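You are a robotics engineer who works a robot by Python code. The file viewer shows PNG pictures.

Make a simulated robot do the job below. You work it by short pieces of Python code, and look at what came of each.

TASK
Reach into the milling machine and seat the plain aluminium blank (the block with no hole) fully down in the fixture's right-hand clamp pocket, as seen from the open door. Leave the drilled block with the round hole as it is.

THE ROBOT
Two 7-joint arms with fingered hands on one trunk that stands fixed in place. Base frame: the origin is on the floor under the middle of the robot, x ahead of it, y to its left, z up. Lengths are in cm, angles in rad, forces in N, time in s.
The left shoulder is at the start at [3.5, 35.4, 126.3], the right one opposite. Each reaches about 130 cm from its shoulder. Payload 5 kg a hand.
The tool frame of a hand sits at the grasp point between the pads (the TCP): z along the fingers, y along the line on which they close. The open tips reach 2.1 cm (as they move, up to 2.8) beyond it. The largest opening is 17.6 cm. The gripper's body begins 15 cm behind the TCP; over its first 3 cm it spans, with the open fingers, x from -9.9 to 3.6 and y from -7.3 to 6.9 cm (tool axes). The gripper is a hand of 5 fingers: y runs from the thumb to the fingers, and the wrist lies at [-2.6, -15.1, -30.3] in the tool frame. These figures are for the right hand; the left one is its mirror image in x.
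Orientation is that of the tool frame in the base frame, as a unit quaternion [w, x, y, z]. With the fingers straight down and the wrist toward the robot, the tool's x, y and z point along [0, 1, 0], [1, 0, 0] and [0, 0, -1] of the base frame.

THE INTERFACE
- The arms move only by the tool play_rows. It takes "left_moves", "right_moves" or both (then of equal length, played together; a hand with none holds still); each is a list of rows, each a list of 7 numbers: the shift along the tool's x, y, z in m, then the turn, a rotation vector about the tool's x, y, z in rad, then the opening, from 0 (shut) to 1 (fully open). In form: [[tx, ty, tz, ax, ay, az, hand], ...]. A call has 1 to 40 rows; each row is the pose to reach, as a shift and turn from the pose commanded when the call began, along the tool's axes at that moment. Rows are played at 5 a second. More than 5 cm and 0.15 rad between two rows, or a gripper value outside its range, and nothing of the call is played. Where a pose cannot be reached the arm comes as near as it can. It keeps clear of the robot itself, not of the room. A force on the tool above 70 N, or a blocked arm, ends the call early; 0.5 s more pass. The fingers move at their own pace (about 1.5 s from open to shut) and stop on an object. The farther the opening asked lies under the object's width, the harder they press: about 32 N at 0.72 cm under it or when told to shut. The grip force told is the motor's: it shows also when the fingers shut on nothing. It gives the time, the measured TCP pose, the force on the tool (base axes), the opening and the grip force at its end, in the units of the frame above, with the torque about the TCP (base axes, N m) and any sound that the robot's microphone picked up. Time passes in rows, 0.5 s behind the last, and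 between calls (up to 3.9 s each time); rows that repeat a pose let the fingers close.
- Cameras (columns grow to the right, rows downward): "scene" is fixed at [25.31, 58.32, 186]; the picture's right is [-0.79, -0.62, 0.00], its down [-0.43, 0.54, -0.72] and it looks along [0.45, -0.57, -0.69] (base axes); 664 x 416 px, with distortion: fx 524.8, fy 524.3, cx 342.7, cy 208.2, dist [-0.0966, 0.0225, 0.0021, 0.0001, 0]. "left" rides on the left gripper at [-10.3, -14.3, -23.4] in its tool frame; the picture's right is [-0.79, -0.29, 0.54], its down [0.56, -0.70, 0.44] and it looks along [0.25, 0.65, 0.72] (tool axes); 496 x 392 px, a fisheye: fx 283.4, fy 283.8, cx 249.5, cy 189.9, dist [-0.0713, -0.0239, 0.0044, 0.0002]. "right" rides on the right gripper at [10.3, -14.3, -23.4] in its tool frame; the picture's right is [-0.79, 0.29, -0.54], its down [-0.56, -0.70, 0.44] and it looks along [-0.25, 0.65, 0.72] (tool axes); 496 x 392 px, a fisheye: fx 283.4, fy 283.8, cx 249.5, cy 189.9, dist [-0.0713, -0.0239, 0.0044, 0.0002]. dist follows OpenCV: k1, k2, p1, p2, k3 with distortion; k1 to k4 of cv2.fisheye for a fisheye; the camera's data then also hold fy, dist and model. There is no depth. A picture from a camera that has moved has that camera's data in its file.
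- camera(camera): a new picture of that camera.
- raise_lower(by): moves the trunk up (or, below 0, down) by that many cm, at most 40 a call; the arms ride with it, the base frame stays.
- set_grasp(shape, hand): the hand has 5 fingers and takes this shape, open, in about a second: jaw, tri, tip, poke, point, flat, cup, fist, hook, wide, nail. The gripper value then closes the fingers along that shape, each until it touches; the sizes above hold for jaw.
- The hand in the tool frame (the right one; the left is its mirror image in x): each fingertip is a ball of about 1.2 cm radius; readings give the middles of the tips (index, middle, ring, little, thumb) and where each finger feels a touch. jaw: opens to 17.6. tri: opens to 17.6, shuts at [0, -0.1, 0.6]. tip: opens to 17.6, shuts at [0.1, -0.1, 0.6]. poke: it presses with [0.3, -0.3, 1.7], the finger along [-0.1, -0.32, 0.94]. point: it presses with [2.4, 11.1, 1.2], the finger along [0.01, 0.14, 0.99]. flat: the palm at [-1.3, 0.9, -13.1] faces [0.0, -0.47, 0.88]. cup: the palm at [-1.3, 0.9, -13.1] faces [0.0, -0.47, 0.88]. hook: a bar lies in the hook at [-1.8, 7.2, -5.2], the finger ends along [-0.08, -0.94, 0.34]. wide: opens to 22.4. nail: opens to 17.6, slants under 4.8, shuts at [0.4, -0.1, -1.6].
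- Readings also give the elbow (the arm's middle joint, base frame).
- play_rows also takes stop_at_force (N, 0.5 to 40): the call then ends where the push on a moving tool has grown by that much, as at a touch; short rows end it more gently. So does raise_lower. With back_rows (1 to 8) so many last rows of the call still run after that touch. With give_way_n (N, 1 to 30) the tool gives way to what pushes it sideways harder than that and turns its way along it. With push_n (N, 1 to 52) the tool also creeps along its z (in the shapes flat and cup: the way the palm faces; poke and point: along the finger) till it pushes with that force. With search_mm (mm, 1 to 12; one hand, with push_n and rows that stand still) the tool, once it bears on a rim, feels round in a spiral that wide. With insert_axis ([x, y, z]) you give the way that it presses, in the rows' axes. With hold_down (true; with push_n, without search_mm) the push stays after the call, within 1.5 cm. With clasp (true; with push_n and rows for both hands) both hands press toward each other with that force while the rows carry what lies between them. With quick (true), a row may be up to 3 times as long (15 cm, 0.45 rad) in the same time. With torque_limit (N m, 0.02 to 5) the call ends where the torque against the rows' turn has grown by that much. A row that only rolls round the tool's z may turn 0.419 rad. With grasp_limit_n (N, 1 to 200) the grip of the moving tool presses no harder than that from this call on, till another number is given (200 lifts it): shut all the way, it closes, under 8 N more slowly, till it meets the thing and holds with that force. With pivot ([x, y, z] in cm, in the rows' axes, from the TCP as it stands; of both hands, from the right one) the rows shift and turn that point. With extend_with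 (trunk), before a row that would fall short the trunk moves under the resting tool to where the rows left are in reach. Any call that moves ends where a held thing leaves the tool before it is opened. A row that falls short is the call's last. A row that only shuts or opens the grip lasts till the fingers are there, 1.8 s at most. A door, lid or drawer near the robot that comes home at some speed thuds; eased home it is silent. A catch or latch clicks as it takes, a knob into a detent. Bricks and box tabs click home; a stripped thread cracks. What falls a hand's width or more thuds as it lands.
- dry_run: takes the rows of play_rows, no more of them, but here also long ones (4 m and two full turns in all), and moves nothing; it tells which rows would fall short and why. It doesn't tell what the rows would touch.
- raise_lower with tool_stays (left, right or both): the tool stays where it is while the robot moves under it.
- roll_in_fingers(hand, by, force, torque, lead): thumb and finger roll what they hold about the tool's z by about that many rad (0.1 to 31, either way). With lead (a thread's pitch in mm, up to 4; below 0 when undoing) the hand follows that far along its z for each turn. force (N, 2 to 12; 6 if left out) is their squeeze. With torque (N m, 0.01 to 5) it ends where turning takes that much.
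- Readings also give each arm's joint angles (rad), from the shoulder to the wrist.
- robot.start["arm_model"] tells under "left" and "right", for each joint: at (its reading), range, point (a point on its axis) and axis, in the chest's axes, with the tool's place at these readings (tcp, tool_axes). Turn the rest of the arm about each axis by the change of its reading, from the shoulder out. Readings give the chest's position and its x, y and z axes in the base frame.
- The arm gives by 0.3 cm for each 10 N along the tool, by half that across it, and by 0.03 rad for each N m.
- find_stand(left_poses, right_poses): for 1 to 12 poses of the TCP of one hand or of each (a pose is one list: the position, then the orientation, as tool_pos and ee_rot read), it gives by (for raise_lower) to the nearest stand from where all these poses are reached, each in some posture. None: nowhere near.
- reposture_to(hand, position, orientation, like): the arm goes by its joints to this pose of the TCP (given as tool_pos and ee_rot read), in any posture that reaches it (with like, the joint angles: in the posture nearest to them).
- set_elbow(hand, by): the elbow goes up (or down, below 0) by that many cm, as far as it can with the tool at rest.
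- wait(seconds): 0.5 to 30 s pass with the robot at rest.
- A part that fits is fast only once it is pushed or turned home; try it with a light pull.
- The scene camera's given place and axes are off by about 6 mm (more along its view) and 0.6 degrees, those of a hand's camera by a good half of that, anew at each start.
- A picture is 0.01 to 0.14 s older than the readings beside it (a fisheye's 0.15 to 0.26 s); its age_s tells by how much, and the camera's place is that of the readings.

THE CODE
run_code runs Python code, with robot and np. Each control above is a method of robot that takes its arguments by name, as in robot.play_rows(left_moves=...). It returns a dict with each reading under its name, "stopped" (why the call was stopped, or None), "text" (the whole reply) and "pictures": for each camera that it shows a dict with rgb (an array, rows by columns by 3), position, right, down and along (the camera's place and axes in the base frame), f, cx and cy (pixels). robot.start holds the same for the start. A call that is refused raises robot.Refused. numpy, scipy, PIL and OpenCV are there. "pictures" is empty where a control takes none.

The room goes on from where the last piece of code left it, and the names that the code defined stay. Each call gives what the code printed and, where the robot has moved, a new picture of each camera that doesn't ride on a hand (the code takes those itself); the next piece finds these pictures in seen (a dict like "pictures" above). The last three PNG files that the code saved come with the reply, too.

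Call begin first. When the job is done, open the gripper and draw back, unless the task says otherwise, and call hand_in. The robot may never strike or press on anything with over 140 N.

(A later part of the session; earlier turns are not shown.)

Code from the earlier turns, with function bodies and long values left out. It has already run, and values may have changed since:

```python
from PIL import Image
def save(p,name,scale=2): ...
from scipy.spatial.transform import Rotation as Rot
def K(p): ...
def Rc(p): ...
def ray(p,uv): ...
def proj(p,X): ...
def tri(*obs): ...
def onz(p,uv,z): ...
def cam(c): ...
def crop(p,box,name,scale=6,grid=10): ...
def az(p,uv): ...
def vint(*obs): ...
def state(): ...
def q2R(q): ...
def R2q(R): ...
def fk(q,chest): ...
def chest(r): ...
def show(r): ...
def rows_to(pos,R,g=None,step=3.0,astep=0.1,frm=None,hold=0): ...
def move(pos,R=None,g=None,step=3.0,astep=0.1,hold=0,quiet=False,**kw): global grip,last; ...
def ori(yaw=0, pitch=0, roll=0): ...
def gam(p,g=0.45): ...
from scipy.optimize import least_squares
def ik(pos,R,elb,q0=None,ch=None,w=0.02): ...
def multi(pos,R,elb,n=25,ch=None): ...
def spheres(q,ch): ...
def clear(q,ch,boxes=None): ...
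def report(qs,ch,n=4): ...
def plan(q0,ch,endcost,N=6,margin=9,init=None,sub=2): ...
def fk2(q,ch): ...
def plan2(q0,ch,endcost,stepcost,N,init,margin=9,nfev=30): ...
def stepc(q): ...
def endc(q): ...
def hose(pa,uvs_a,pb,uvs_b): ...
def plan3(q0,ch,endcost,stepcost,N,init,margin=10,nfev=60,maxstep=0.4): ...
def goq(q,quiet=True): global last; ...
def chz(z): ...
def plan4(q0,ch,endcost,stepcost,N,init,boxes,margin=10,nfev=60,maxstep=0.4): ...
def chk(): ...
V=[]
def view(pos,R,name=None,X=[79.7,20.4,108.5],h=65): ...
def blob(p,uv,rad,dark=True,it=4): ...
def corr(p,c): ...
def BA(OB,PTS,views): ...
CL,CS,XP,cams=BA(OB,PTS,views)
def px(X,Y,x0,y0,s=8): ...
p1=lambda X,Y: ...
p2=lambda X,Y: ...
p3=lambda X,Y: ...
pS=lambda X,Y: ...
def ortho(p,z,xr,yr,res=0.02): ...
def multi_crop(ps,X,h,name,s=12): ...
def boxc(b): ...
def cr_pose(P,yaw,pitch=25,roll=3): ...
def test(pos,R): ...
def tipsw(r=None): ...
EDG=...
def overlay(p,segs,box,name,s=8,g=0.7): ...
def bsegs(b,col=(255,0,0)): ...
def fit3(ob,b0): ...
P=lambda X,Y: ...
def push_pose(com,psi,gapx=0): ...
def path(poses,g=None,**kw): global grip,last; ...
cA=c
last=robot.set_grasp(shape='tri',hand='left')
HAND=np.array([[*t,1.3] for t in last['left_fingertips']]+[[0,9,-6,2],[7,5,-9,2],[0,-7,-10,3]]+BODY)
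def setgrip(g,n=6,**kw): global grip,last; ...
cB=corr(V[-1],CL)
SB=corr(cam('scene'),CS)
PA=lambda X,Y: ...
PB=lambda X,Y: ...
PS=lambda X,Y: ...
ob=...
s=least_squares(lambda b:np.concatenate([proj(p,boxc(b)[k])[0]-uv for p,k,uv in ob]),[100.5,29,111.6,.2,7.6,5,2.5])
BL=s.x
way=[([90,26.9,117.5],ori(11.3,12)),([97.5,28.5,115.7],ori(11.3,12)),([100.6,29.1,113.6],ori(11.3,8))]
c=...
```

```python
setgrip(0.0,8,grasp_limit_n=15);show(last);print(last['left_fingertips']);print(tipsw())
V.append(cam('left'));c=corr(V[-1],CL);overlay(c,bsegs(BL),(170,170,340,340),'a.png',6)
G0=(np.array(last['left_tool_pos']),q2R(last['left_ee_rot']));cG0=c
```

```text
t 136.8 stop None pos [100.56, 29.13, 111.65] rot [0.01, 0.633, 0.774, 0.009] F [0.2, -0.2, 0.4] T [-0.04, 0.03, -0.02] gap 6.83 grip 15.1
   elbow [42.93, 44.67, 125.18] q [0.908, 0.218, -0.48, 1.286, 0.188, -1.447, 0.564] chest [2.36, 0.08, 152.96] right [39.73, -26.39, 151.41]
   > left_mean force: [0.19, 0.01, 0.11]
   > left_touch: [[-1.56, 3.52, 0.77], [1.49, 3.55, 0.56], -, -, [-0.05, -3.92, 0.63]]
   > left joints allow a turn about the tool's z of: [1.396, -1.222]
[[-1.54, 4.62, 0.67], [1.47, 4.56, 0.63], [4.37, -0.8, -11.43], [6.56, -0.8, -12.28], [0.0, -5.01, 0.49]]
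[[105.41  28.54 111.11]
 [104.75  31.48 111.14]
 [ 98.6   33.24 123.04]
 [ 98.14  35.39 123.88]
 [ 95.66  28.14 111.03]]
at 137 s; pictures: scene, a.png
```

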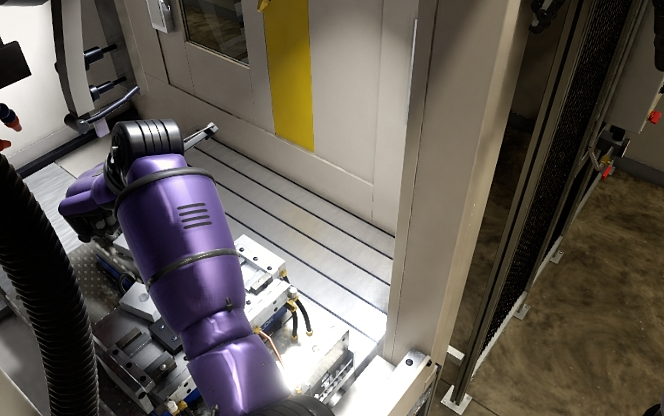

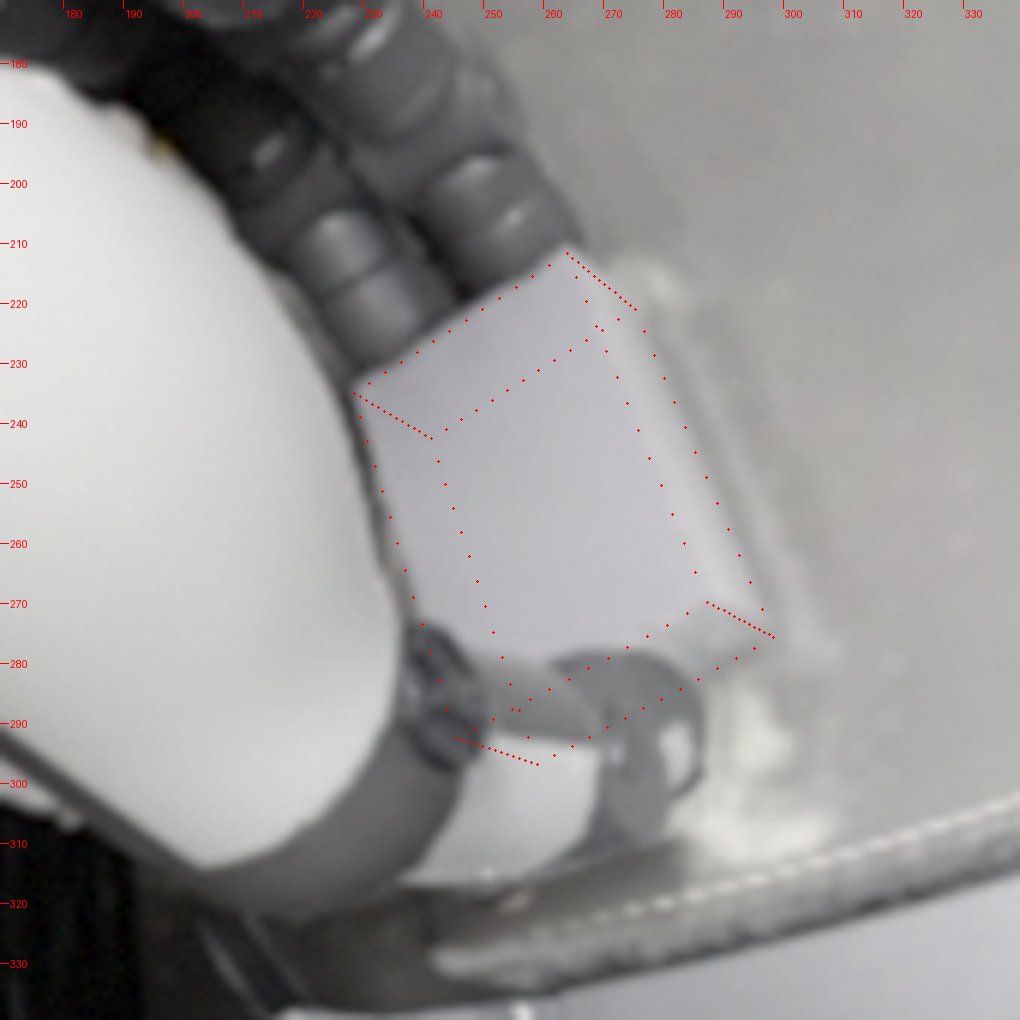

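```python
HAND[:5,:3]=last['left_fingertips']
move([100.3,29.0,112.8],ori(11.3,1.5),step=0.3,hold=4);chk()
V.append(cam('left'));c=corr(V[-1],CL)
def held(r=None,b=None):
    r=r or last;p=np.array(r['left_tool_pos']);R=q2R(r['left_ee_rot'])
    cs={k:p+R@v for k,v in BT.items()};return cs
BT={k:G0[1].T@(v-G0[0]) for k,v in boxc(BL).items()}
def hsegs(cs,col=(255,0,0)): return [(cs[a],cs[k],col) for a,k in EDG]
overlay(c,hsegs(held()),(170,170,340,340),'a.png',6)
way=[([97.5,26.5,113.6],ori(8,3)),([95,24.5,115.2],ori(6,4)),([92,23,116.8],ori(4,4)),([86,21.5,117],ori(2,3)),([79.2,20.5,116],ori(0,1.5))]
for p,R in way: test(p,R)
```

```text
t 138.5 stop None pos [100.31, 28.94, 112.86] rot [0.005, 0.633, 0.774, 0.009] F [0.7, 0.3, -1.2] T [0.0, -0.01, 0.03] gap 6.79 grip 15.0
   elbow [43.19, 44.44, 125.67] q [0.92, 0.216, -0.482, 1.293, 0.188, -1.475, 0.56] chest [2.37, 0.08, 152.96] right [39.73, -26.39, 151.41]
   > left_mean force: [-0.02, -0.23, -2.66]
   > left_touch: [[-1.55, 3.58, 0.68], [1.46, 3.59, 0.57], -, -, [-0.03, -3.92, 0.64]]
   > left joints allow a turn about the tool's z of: [1.396, -1.222]
   clear {'fix': (2.6, 11), 'hose': (4.1, 4), 'atc': (3.3, 19), 'head': (1.2, 18), 'body': (10.7, 0), 'tab': (1.6, 18), 'plate': (1.6, 11)} wrist [ 84.86  28.37 142.74]
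[ 97.5  26.5 113.6] e 0.02 [ 0.78  0.03 -0.21  1.44 -0.05 -1.53  0.32] elb [ 41.98  36.06 119.44] {'fix': (-0.5, 11), 'atc': (4.1, 18), 'head': (3.5, 18), 'body': (6.2, 0), 'tab': (2.9, 18), 'plate': (2.2, 11)}
[ 95.   24.5 115.2] e 0.02 [ 0.75  0.03 -0.24  1.54 -0.04 -1.57  0.31] elb [ 40.94  35.92 118.32] {'fix': (0.8, 11), 'atc': (4.9, 18), 'head': (3.5, 16), 'body': (6.0, 0), 'tab': (4.5, 16), 'plate': (4.1, 11)}
[ 92.   23.  116.8] e 0.01 [ 0.73  0.03 -0.25  1.63 -0.02 -1.64  0.3 ] elb [ 40.12  35.91 117.48] {'fix': (2.4, 11), 'atc': (5.5, 16), 'head': (4.0, 16), 'body': (5.9, 0), 'tab': (4.0, 17), 'plate': (5.8, 7)}
[ 86.   21.5 117. ] e 0.01 [ 0.66  0.04 -0.28  1.79  0.   -1.73  0.31] elb [ 37.68  36.35 115.2 ] {'fix': (2.6, 11), 'body': (6.0, 0), 'plate': (6.1, 7)}
[ 79.2  20.5 116. ] e 0.01 [ 0.58  0.06 -0.31  1.94  0.02 -1.82  0.32] elb [ 34.45  37.2  112.63] {'rjamb': (5.8, 21), 'fix': (1.8, 11), 'body': (6.3, 0)}
at 139 s; pictures: scene, a.png
```

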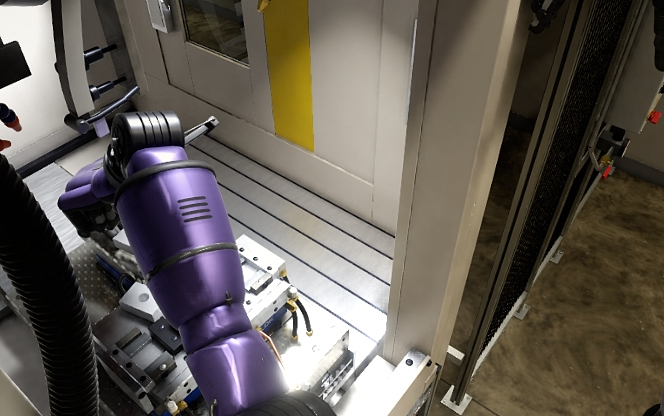

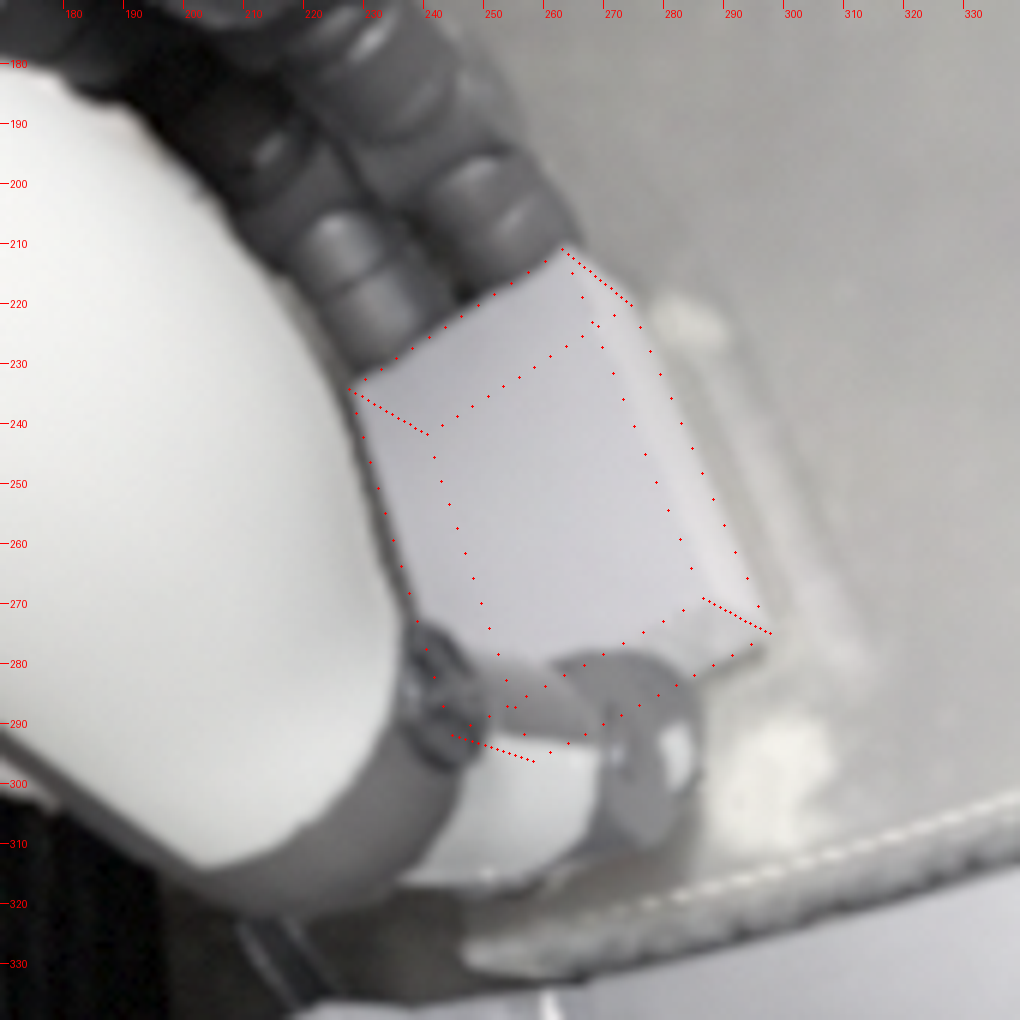

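```python
for p,R in way:
    move(p,R,step=0.5,astep=0.02,stop_at_force=5,quiet=True);print(last['left_tool_pos'],last['left_force'],last['stopped'],last['left_elbow'])
    if last['stopped']: break
last=robot.wait(seconds=1);show(last);chk()
V.append(cam('left'));c=corr(V[-1],CL);cH=c
PK=dict(x0=75.1,x1=83.05,y0=17.7,y1=23.35,z=110.2)
def psegs(col=(0,255,0)):
    k=PK;cs=[[k['x0'],k['y0'],k['z']],[k['x1'],k['y0'],k['z']],[k['x1'],k['y1'],k['z']],[k['x0'],k['y1'],k['z']]]
    return [(cs[i],cs[(i+1)%4],col) for i in range(4)]
overlay(c,hsegs(held())+psegs(),(200,180,370,350),'a.png',6)
```

```text
[97.52, 26.54, 113.64] [0.5, -0.5, -2.7] None [41.36, 45.02, 123.57]
[94.91, 24.44, 115.07] [-0.2, 0.3, -2.5] None [40.61, 45.73, 122.64]
[92.22, 23.07, 116.75] [-1.0, 0.3, -1.5] None [40.45, 45.56, 122.35]
[85.83, 21.52, 116.99] [-0.7, -0.7, -3.2] None [37.93, 46.59, 119.74]
[79.12, 20.59, 116.0] [-1.3, 0.3, -2.3] None [35.01, 48.04, 117.66]
t 151.8 stop None pos [79.11, 20.63, 116.0] rot [0.008, 0.707, 0.708, 0.009] F [-1.0, 0.4, -3.3] T [-0.02, 0.03, -0.04] gap 6.84 grip 15.1
   elbow [35.48, 48.01, 117.37] q [0.695, 0.288, -0.518, 1.929, 0.26, -1.784, 0.592] chest [2.27, -0.07, 152.74] right [39.72, -26.38, 151.41]
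   > left_mean force: [-0.15, 0.01, -2.09]
   > left_touch: [[-1.5, 3.62, 0.74], [1.47, 3.58, 0.52], -, -, [0.01, -3.9, 0.45]]
   clear {'rjamb': (6.1, 21), 'rwall': (8.2, 21), 'fix': (1.7, 11), 'body': (11.6, 0), 'plate': (8.6, 7)} wrist [ 63.81  23.05 145.86]
at 152 s; pictures: scene, a.png
```

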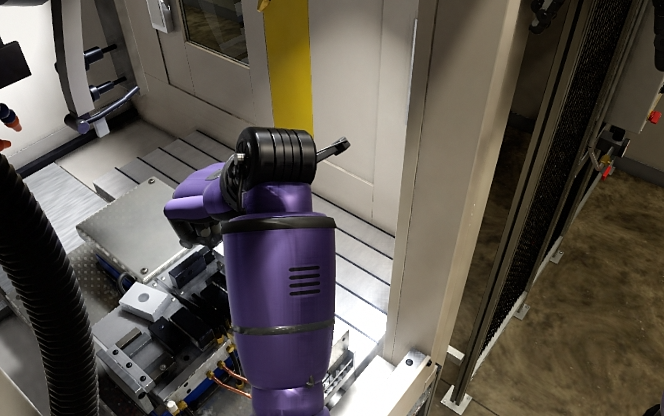

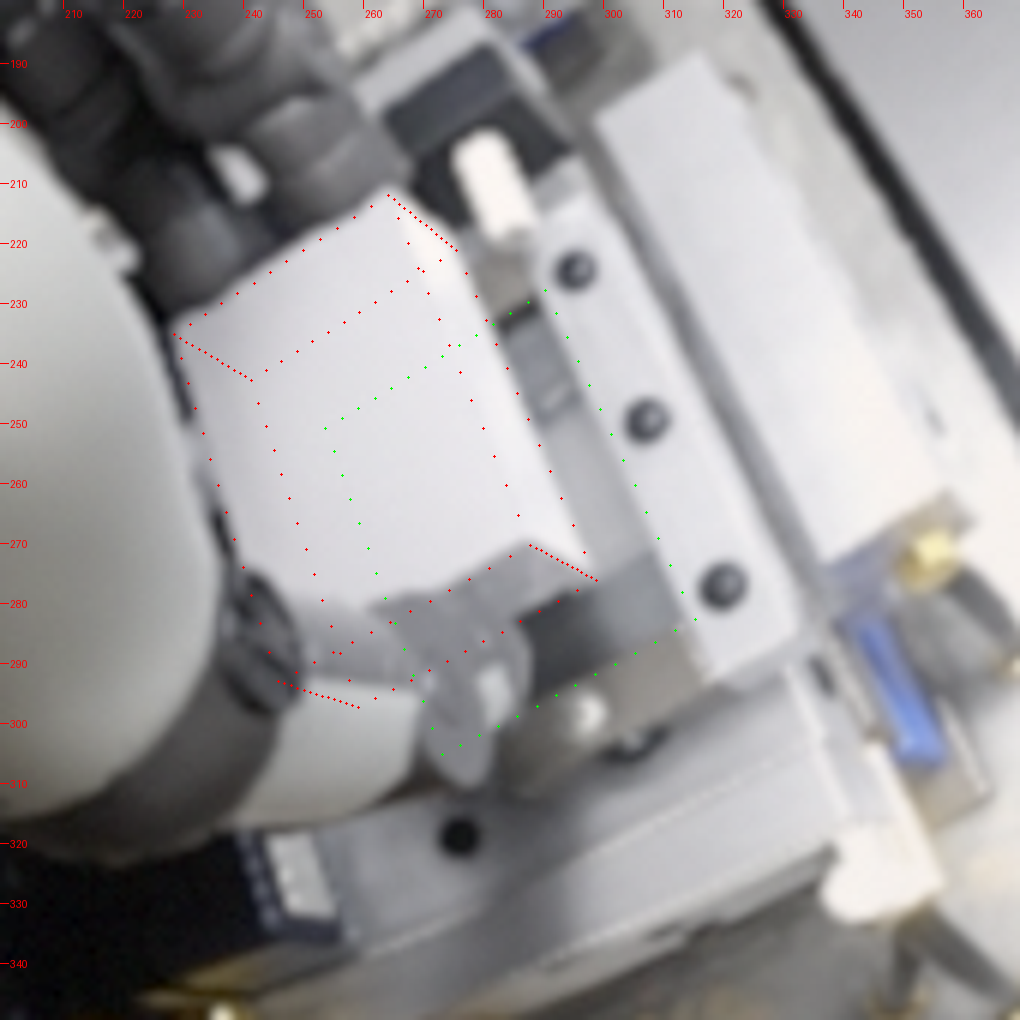

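```python
move([79.15,20.55,113.15],ori(0,1.5),step=0.3,stop_at_force=3,hold=3)
V.append(cam('left'));c=corr(V[-1],CL);cs=held();print({k:v for k,v in cs.items() if k[2]=='b'})
overlay(c,hsegs(cs)+psegs(),(235,195,335,305),'a.png',10,1.3)
crop(gam(c,1.5),(235,195,335,305),'b.png',10)
Image.fromarray(np.hstack([ortho(gam(c,1.3),110.2,(72,87),(15,25),0.015),ortho(gam(c,1.3),cs['nrb'][2],(72,87),(15,25),0.015)])).save('c.png')
```

```text
t 154.5 stop None pos [79.32, 20.39, 113.16] rot [0.013, 0.71, 0.705, 0.007] F [0.6, 0.4, -2.9] T [-0.01, -0.03, -0.01] gap 6.75 grip 14.7
   elbow [33.66, 48.24, 116.37] q [0.653, 0.297, -0.522, 1.922, 0.25, -1.726, 0.59] chest [2.27, -0.07, 152.74] right [39.73, -26.38, 151.41]
   > left_mean force: [-0.31, 0.43, -2.75]
   > left_touch: [[-1.41, 3.6, 0.78], [1.55, 3.63, 0.76], -, -, [-0.13, -3.86, 0.56]]
   > left joints allow a turn about the tool's z of: [3.665, -1.047]
{'flb': array([ 83.06,  22.74, 110.69]), 'frb': array([ 82.99,  17.82, 110.71]), 'nlb': array([ 75.7 ,  22.84, 110.68]), 'nrb': array([ 75.63,  17.92, 110.7 ])}
at 155 s; pictures: scene, a.png, b.png, c.png
```

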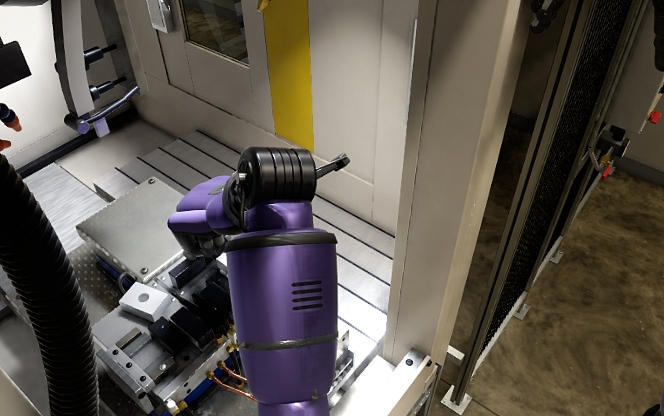

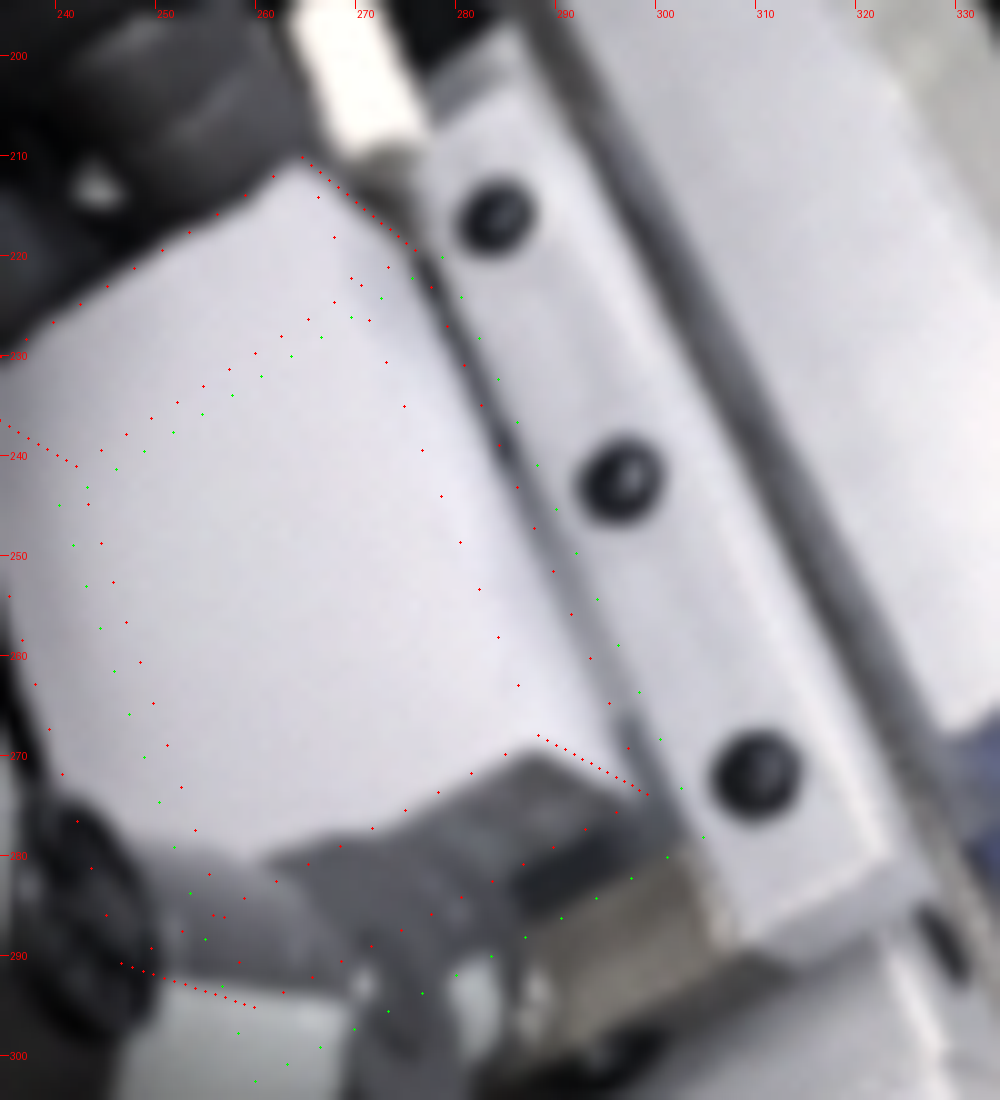

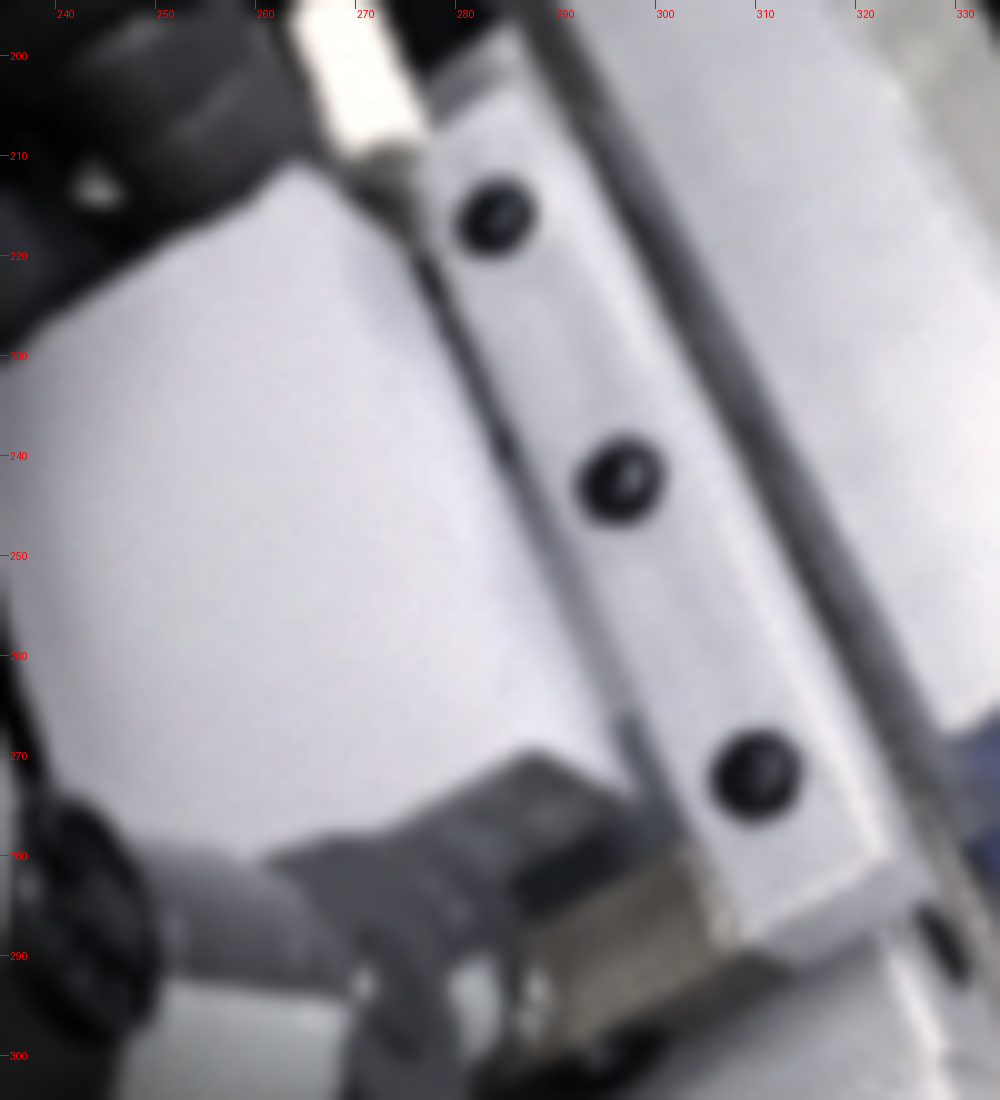

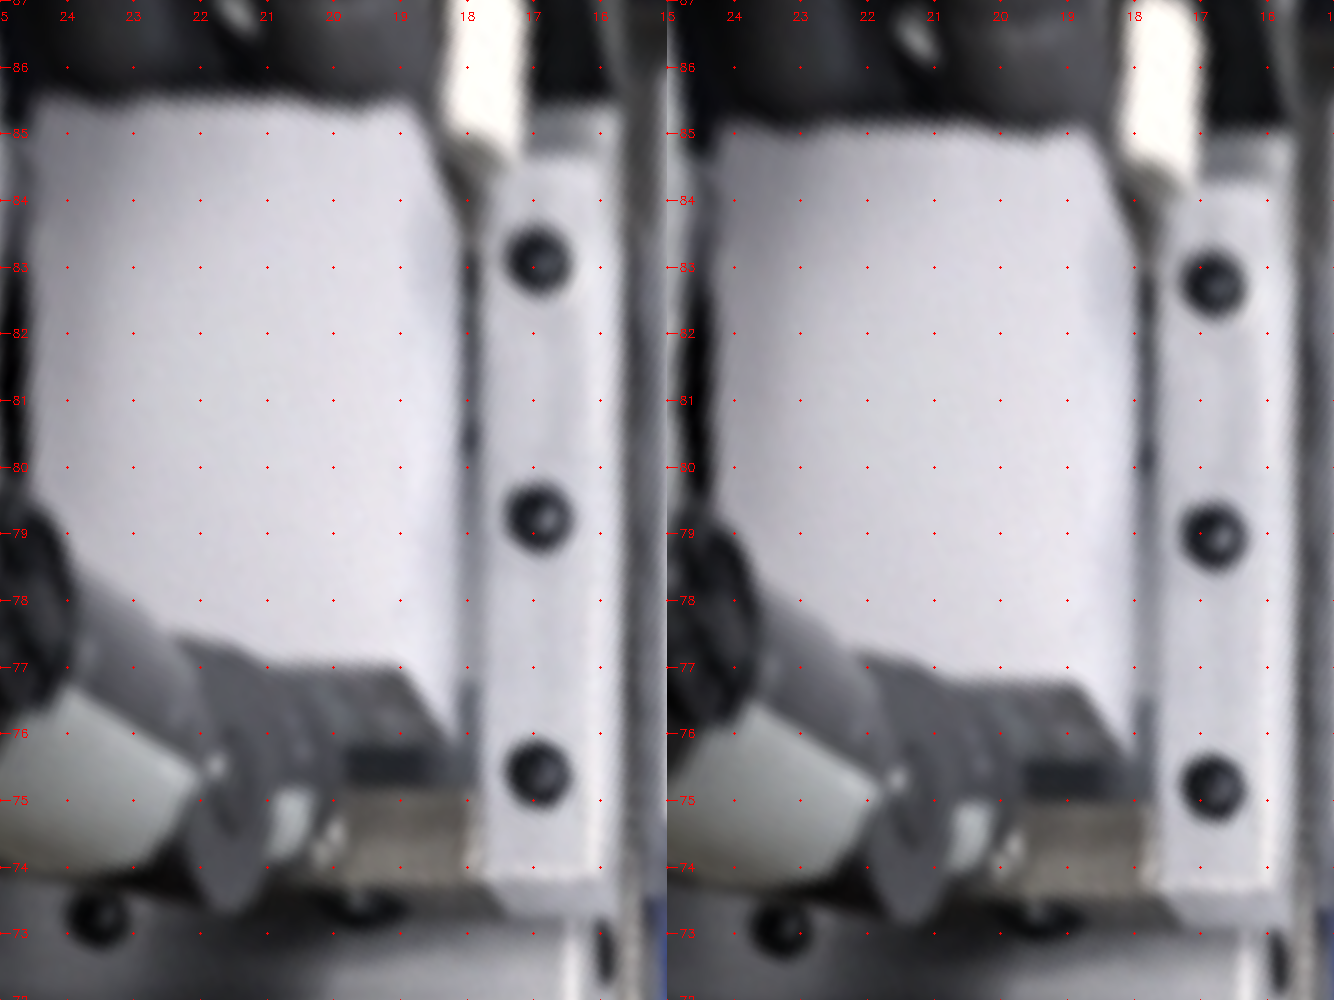

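```python
def rel(d,yaw=0,pitch=0,roll=0,**kw):
    R=Rot.from_euler('xyz',[roll,-pitch,yaw],degrees=True).as_matrix()@q2R(last['left_ee_rot'])
    return move(np.array(last['left_tool_pos'])+d,R,**kw)
rel([-0.12,0.13,-0.15],yaw=0.7,hold=3)
cs=held();print({k:v for k,v in cs.items() if k[2]=='b'})
rel([0,0,-1.5],step=0.1,stop_at_force=2.5)
cs=held();print({k:v for k,v in cs.items() if k[2]=='b'});print(tipsw())
last=robot.wait(seconds=0.6);show(last)
V.append(cam('left'));c=corr(V[-1],CL)
overlay(c,hsegs(cs)+psegs(),(225,190,335,305),'a.png',9,1.3)
Image.fromarray(np.hstack([ortho(gam(c,1.3),110.2,(72,87),(15,25),0.015),ortho(gam(c,1.3),cs['nrt'][2],(72,87),(15,25),0.015)])).save('c.png')
```

```text
t 155.4 stop None pos [78.93, 20.46, 113.02] rot [0.012, 0.703, 0.711, 0.012] F [0.1, 0.0, -2.6] T [0.02, 0.0, -0.02] gap 6.76 grip 14.7
   elbow [33.46, 48.43, 116.08] q [0.648, 0.297, -0.529, 1.929, 0.229, -1.731, 0.604] chest [2.28, -0.08, 152.74] right [39.74, -26.39, 151.4]
   > left_mean force: [-0.56, 0.23, -2.32]
   > left_touch: [[-1.43, 3.62, 0.75], [1.51, 3.62, 0.79], -, -, [0.04, -3.9, 0.6]]
   > left joints allow a turn about the tool's z of: [3.665, -1.047]
{'flb': array([ 82.63,  22.9 , 110.59]), 'frb': array([ 82.66,  17.98, 110.57]), 'nlb': array([ 75.27,  22.86, 110.54]), 'nrb': array([ 75.3 ,  17.94, 110.52])}
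t 156.7 stop stopped in row 4 (left hand): the force on the tool changed by as much as was asked; the commanded pose now lies on the row's line, as far along as the tool got pos [79.0, 20.5, 112.97] rot [0.012, 0.704, 0.71, 0.012] F [0.3, 0.6, -2.8] T [0.0, 0.01, -0.02] gap 6.8 grip 15.0
   elbow [33.61, 48.33, 115.93] q [0.646, 0.297, -0.529, 1.929, 0.229, -1.73, 0.604] chest [2.26, -0.06, 152.74] right [39.71, -26.42, 151.23]
   > left_touch: [[-1.49, 3.6, 0.73], [1.45, 3.57, 0.68], -, -, [0.09, -3.96, 0.45]]
   > left joints allow a turn about the tool's z of: [3.665, -1.047]
   > stopped in row 4 (left hand): the force on the tool changed by as much as was asked; the commanded pose now lies on the row's line, as far along as the tool got
{'flb': array([ 82.71,  22.93, 110.54]), 'frb': array([ 82.72,  18.01, 110.52]), 'nlb': array([ 75.35,  22.91, 110.49]), 'nrb': array([ 75.36,  17.99, 110.47])}
[[ 83.65  19.   112.46]
 [ 83.6   22.04 112.46]
 [ 77.78  24.86 124.37]
 [ 77.73  27.05 125.21]
 [ 74.11  20.47 112.3 ]]
t 157.3 stop None pos [79.02, 20.5, 112.99] rot [0.012, 0.704, 0.71, 0.012] F [1.3, 0.0, -2.4] T [0.01, -0.01, -0.02] gap 6.8 grip 14.5
   elbow [33.61, 48.33, 115.93] q [0.646, 0.297, -0.529, 1.929, 0.229, -1.73, 0.604] chest [2.27, -0.06, 152.74] right [39.71, -26.43, 151.22]
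   > left_mean force: [-0.22, -0.13, -2.61]
   > left_touch: [[-1.48, 3.68, 0.72], [1.41, 3.5, 0.7], -, -, [0.05, -3.99, 0.5]]
at 157 s; pictures: scene, a.png, c.png
```

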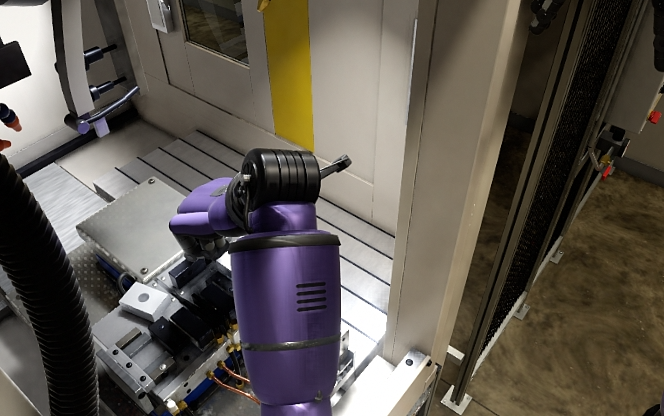

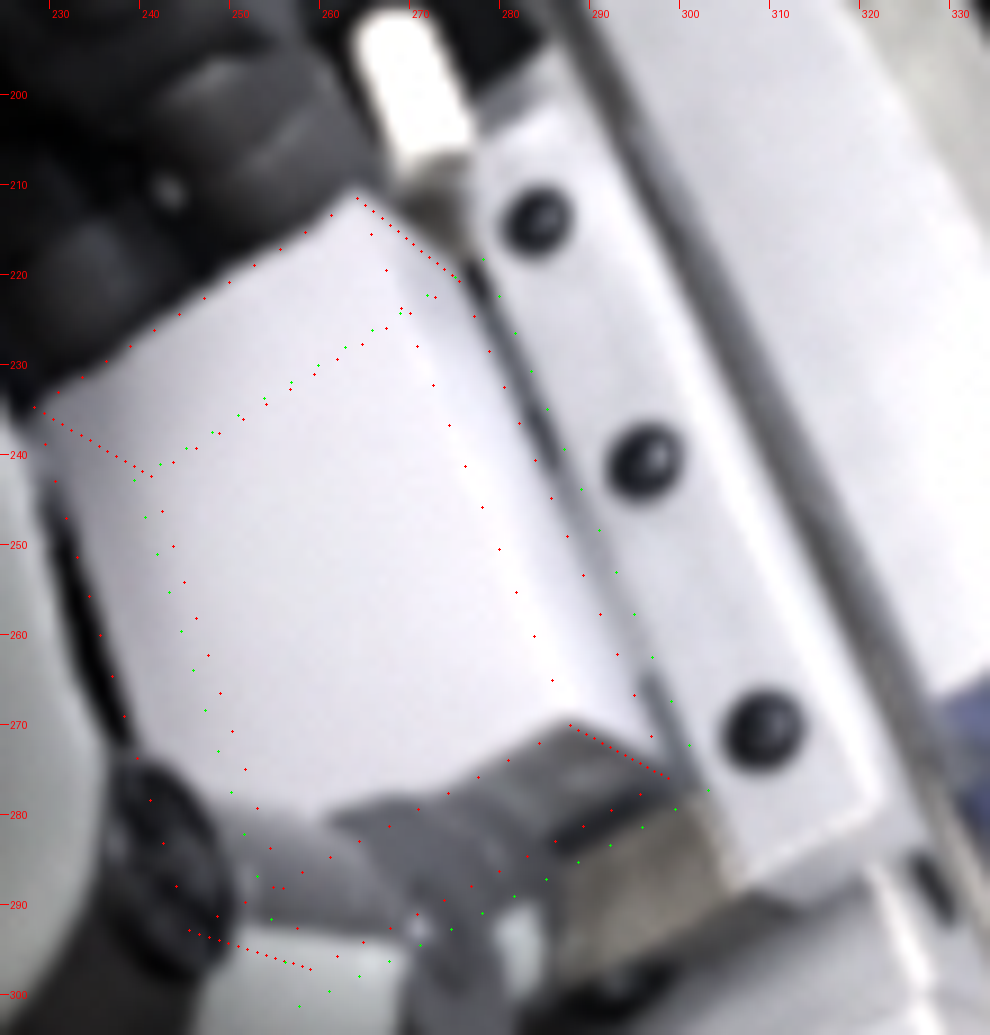

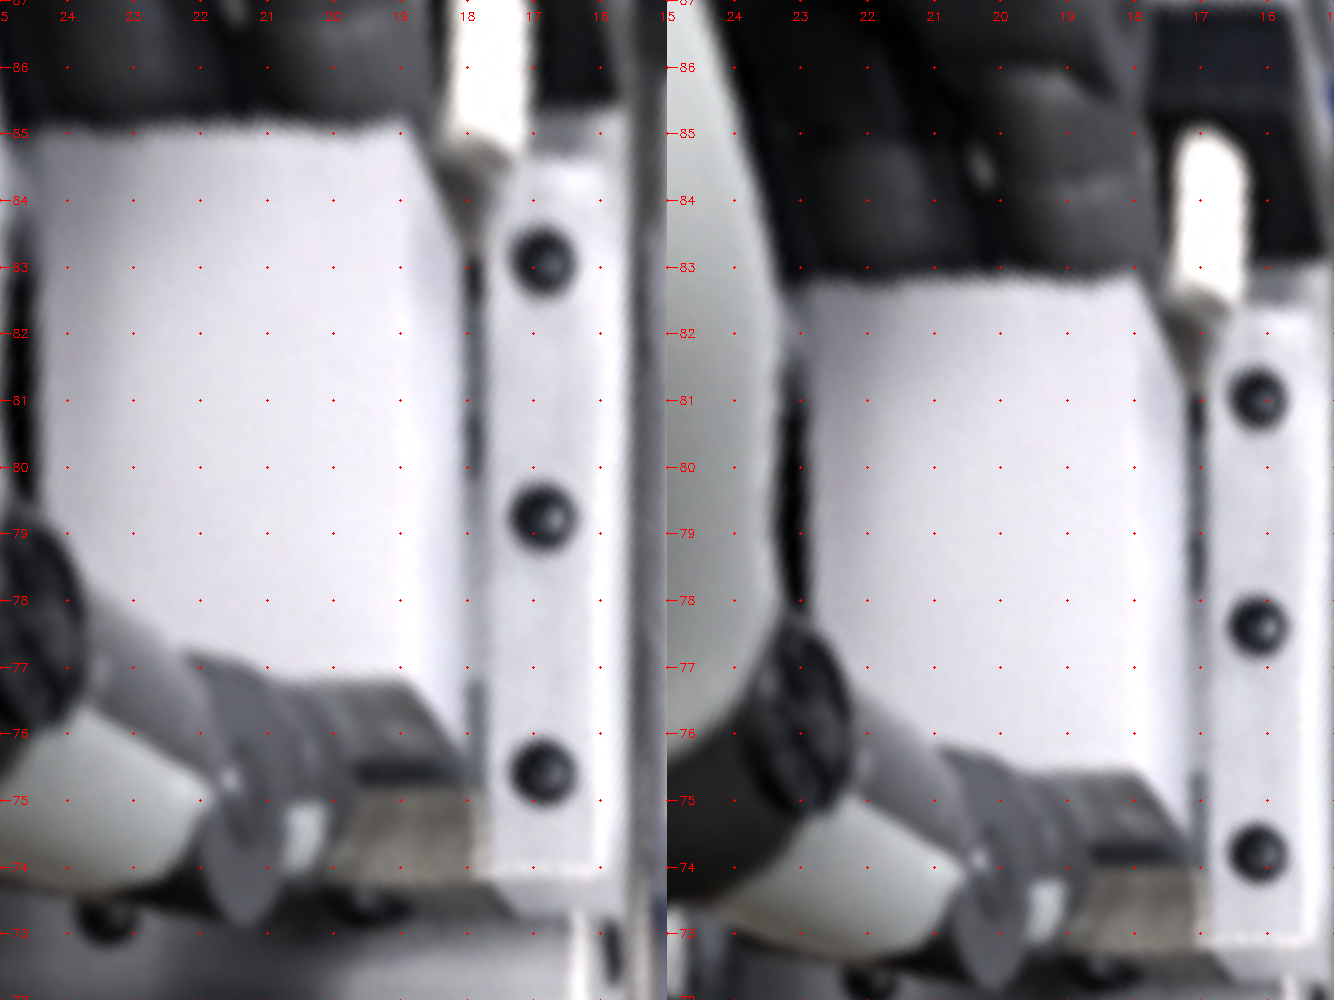

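```python
rel([0.04,0,-1.3],step=0.1,stop_at_force=4)
cs=held();print({k:v for k,v in cs.items() if k[2]=='b'});print(tipsw())
last=robot.wait(seconds=0.6);show(last)
V.append(cam('left'));c=corr(V[-1],CL)
overlay(c,hsegs(cs)+psegs(),(225,190,335,305),'a.png',9,1.3)
Image.fromarray(np.hstack([ortho(gam(c,1.3),110.2,(72,87),(15,25),0.015),ortho(gam(c,1.3),cs['nrt'][2],(72,87),(15,25),0.015)])).save('c.png')
```

```text
t 159.2 stop stopped in row 7 (left hand): the force on the tool changed by as much as was asked; the commanded pose now lies on the row's line, as far along as the tool got pos [79.14, 20.66, 112.59] rot [0.012, 0.704, 0.71, 0.011] F [0.5, -0.6, -2.1] T [0.01, 0.02, -0.01] gap 6.8 grip 15.1
   elbow [33.22, 48.25, 116.13] q [0.642, 0.298, -0.529, 1.925, 0.229, -1.724, 0.602] chest [2.26, -0.08, 152.73] right [39.71, -26.64, 151.21]
   > left_touch: [[-1.49, 3.64, 0.7], [1.48, 3.62, 0.64], -, -, [-0.04, -3.92, 0.52]]
   > left joints allow a turn about the tool's z of: [3.665, -1.047]
   > stopped in row 7 (left hand): the force on the tool changed by as much as was asked; the commanded pose now lies on the row's line, as far along as the tool got
{'flb': array([ 82.85,  23.09, 110.15]), 'frb': array([ 82.86,  18.17, 110.14]), 'nlb': array([ 75.49,  23.07, 110.11]), 'nrb': array([ 75.5 ,  18.15, 110.1 ])}
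[[ 83.79  19.16 112.07]
 [ 83.74  22.2  112.07]
 [ 77.93  25.04 123.98]
 [ 77.89  27.23 124.83]
 [ 74.25  20.63 111.93]]
t 159.8 stop None pos [78.99, 20.56, 112.69] rot [0.012, 0.703, 0.711, 0.012] F [0.6, 0.4, -2.3] T [-0.02, 0.03, 0.02] gap 6.8 grip 14.9
   elbow [33.28, 48.51, 115.95] q [0.642, 0.297, -0.531, 1.927, 0.225, -1.724, 0.604] chest [2.27, -0.07, 152.74] right [39.72, -26.63, 151.21]
   > left_mean force: [-0.11, 0.14, -1.46]
   > left_touch: [[-1.54, 3.67, 0.68], [1.45, 3.56, 0.69], -, -, [0.04, -3.91, 0.72]]
at 160 s; pictures: scene, a.png, c.png
```

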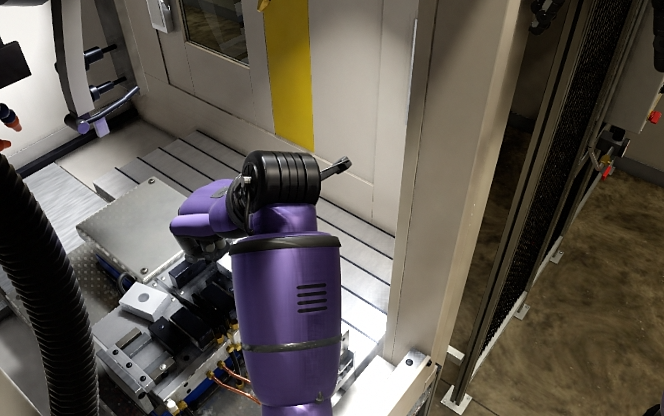

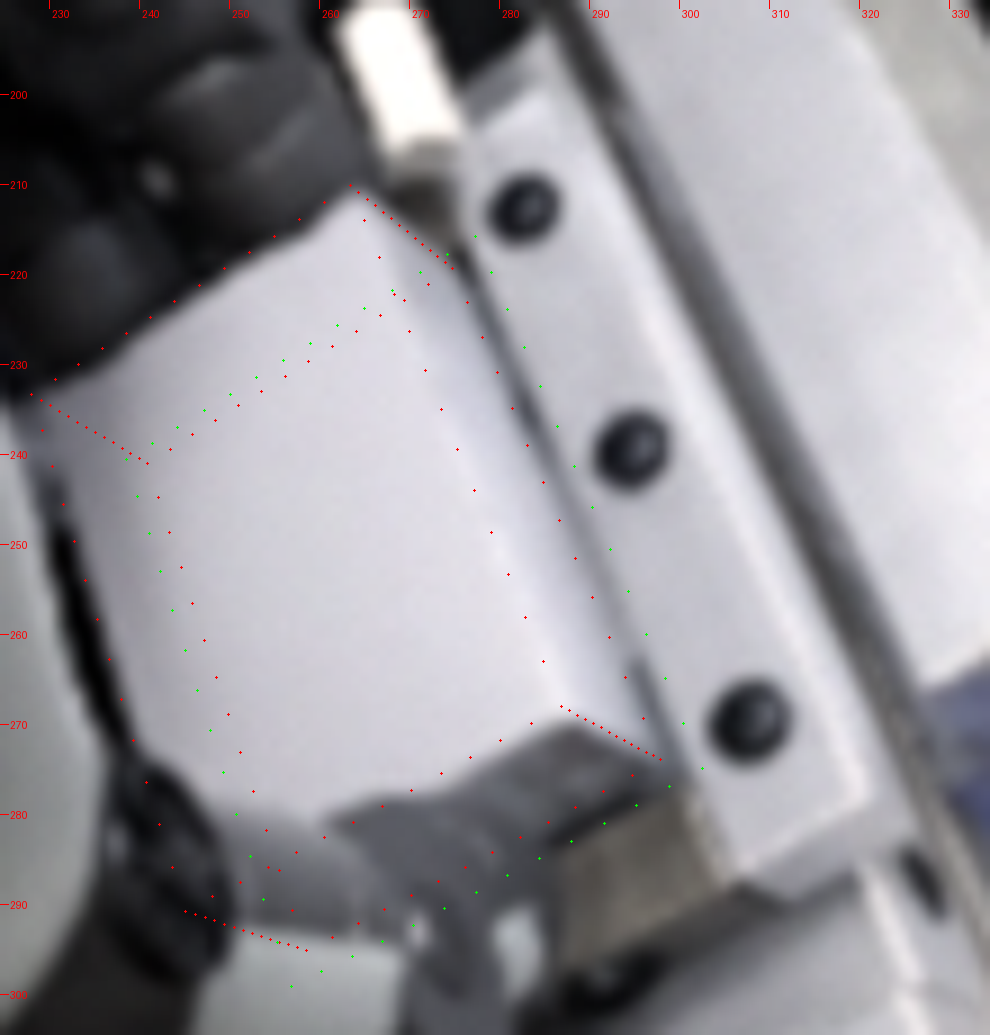

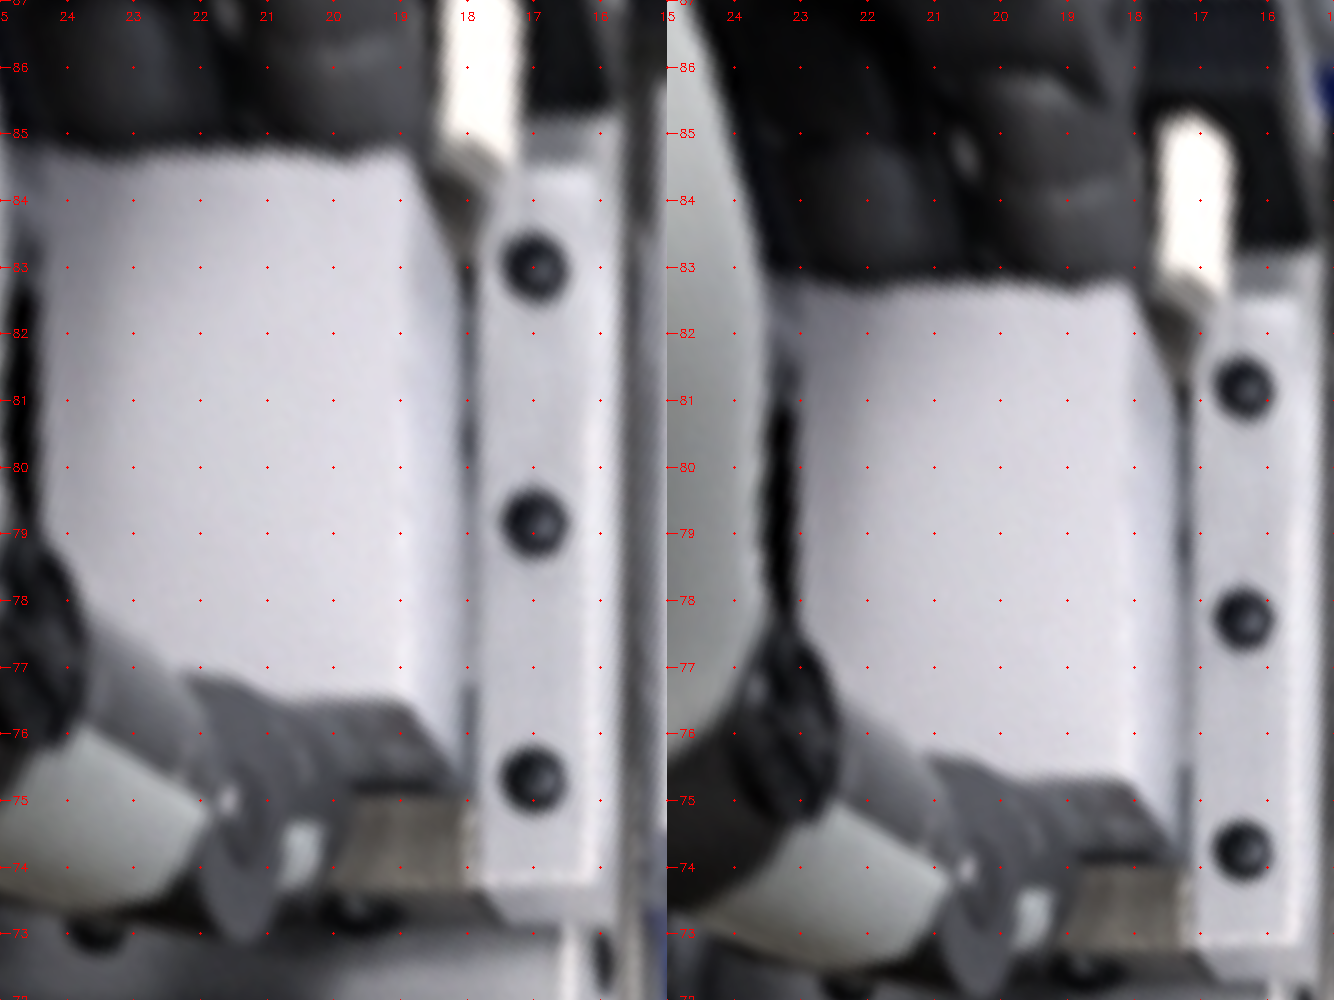

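```python
def meanFT(n=5):
    global last
    F=[];T=[]
    for i in range(n):
        last=robot.wait(seconds=0.5);F.append(last['left_mean force']);T.append(last['left_ft_torque'])
    return np.mean(F,0),np.mean(T,0)
rel([0,0,-0.15],hold=2)
F,T=meanFT();Fc=F-[0,0,-2.6];print('F',Fc,'T*100',T*100,'dx',-T[1]*100/Fc[2],'dy',T[0]*100/Fc[2]);show(last)
```

```text
t 160.5 stop None pos [79.16, 20.61, 112.54] rot [0.01, 0.704, 0.71, 0.007] F [1.0, 0.0, 2.5] T [-0.04, 0.26, -0.01] gap 6.85 grip 15.6
   elbow [33.4, 48.15, 116.14] q [0.644, 0.295, -0.527, 1.922, 0.232, -1.728, 0.602] chest [2.26, -0.08, 152.74] right [39.72, -26.64, 151.21]
   > left_mean force: [0.06, -0.11, 1.68]
   > left_touch: [[-1.49, 3.62, 0.76], [1.5, 3.6, 0.56], -, -, [-0.12, -4.29, 0.89]]
   > left joints allow a turn about the tool's z of: [3.665, -0.698]
F [1.27 0.3  5.26] T*100 [-3.6 22.8 -0.6] dx -4.337899543378994 dy -0.6849315068493151
t 163.1 stop None pos [79.15, 20.62, 112.54] rot [0.01, 0.704, 0.71, 0.007] F [1.4, 0.8, 1.8] T [-0.04, 0.19, 0.01] gap 6.85 grip 14.8
   elbow [33.4, 48.15, 116.14] q [0.644, 0.295, -0.527, 1.92, 0.232, -1.73, 0.602] chest [2.26, -0.08, 152.74] right [39.71, -26.63, 151.22]
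   > left_mean force: [1.44, 0.36, 2.58]
   > left_touch: [[-1.48, 3.6, 0.74], [1.44, 3.55, 0.68], -, -, [-0.06, -4.26, 0.93]]
at 163 s; pictures: scene
```

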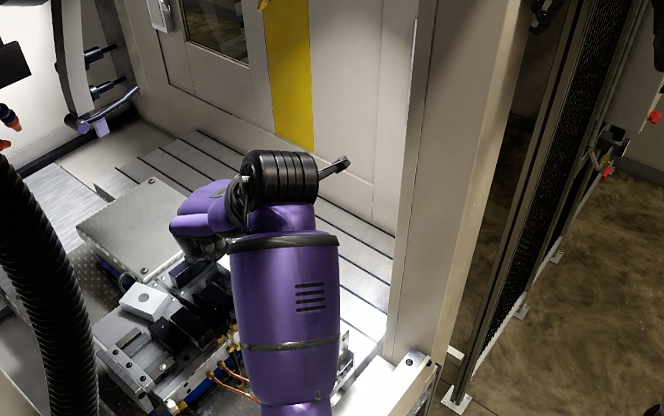

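```python
rel([0,0,0.2],hold=2)
p0=np.array(last['left_tool_pos']);R0_=q2R(last['left_ee_rot']);piv=p0+R0_@[0,-5.2,1.95]
poses=[]
for a in np.arange(1,9)*0.4:
    Rr=Rot.from_euler('y',a,degrees=True).as_matrix();poses.append((piv+Rr@(p0-piv),Rr@R0_))
path(poses,stop_at_force=4)
cs=held();print({k:v for k,v in cs.items() if k[2]=='b'});print(tipsw())
F,T=meanFT(3);print('F',F-[0,0,-2.6],'T*100',T*100);show(last)
V.append(cam('left'));c=corr(V[-1],CL);cs=held()
overlay(c,hsegs(cs)+psegs(),(225,190,335,305),'a.png',9,1.3)
```

```text
t 163.8 stop None pos [79.14, 20.55, 112.64] rot [0.011, 0.704, 0.71, 0.01] F [-1.6, -1.3, -1.6] T [-0.01, -0.01, -0.01] gap 6.82 grip 14.6
   elbow [33.4, 48.15, 116.14] q [0.644, 0.295, -0.529, 1.923, 0.229, -1.726, 0.602] chest [2.27, -0.08, 152.73] right [39.73, -26.64, 151.22]
   > left_mean force: [-0.14, 0.18, -1.79]
   > left_touch: [[-1.52, 3.66, 0.62], [1.46, 3.67, 0.58], -, -, [0.02, -3.92, 0.54]]
   > left joints allow a turn about the tool's z of: [3.665, -1.047]
t 166.3 stop stopped in row 8 (left hand): the force on the tool changed by as much as was asked; the commanded pose now lies on the row's line, as far along as the tool got pos [79.19, 20.55, 112.58] rot [-0.005, 0.703, 0.711, -0.009] F [-0.5, -0.6, -1.3] T [0.0, -0.07, 0.0] gap 6.81 grip 15.4
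   elbow [34.44, 47.63, 116.72] q [0.668, 0.283, -0.518, 1.883, 0.262, -1.759, 0.59] chest [2.26, -0.06, 152.73] right [39.68, -26.78, 151.03]
   > left_touch: [[-1.59, 3.67, 0.82], [1.53, 3.6, 0.53], -, -, [-0.02, -3.96, 0.61]]
   > left joints allow a turn about the tool's z of: [3.491, -0.524]
   > stopped in row 8 (left hand): the force on the tool changed by as much as was asked; the commanded pose now lies on the row's line, as far along as the tool got
{'flb': array([ 82.76,  22.98, 109.94]), 'frb': array([ 82.79,  18.06, 109.95]), 'nlb': array([ 75.41,  22.94, 110.28]), 'nrb': array([ 75.43,  18.02, 110.29])}
[[ 83.81  19.06 111.83]
 [ 83.8   22.12 111.89]
 [ 78.57  24.98 124.  ]
 [ 78.56  27.17 124.84]
 [ 74.27  20.5  112.18]]
F [0.16 0.35 0.63] T*100 [-2.   -3.    0.67]
t 167.8 stop None pos [79.25, 20.44, 112.58] rot [-0.007, 0.703, 0.711, -0.009] F [0.2, -0.1, -2.2] T [-0.02, -0.02, 0.01] gap 6.76 grip 15.1
   elbow [34.34, 47.63, 116.51] q [0.668, 0.281, -0.518, 1.885, 0.262, -1.763, 0.59] chest [2.27, -0.07, 152.74] right [39.68, -26.79, 151.03]
   > left_mean force: [-0.18, 0.58, -2.01]
   > left_touch: [[-1.66, 3.79, 0.78], [1.55, 3.56, 0.68], -, -, [-0.02, -3.91, 0.53]]
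at 168 s; pictures: scene, a.png
```

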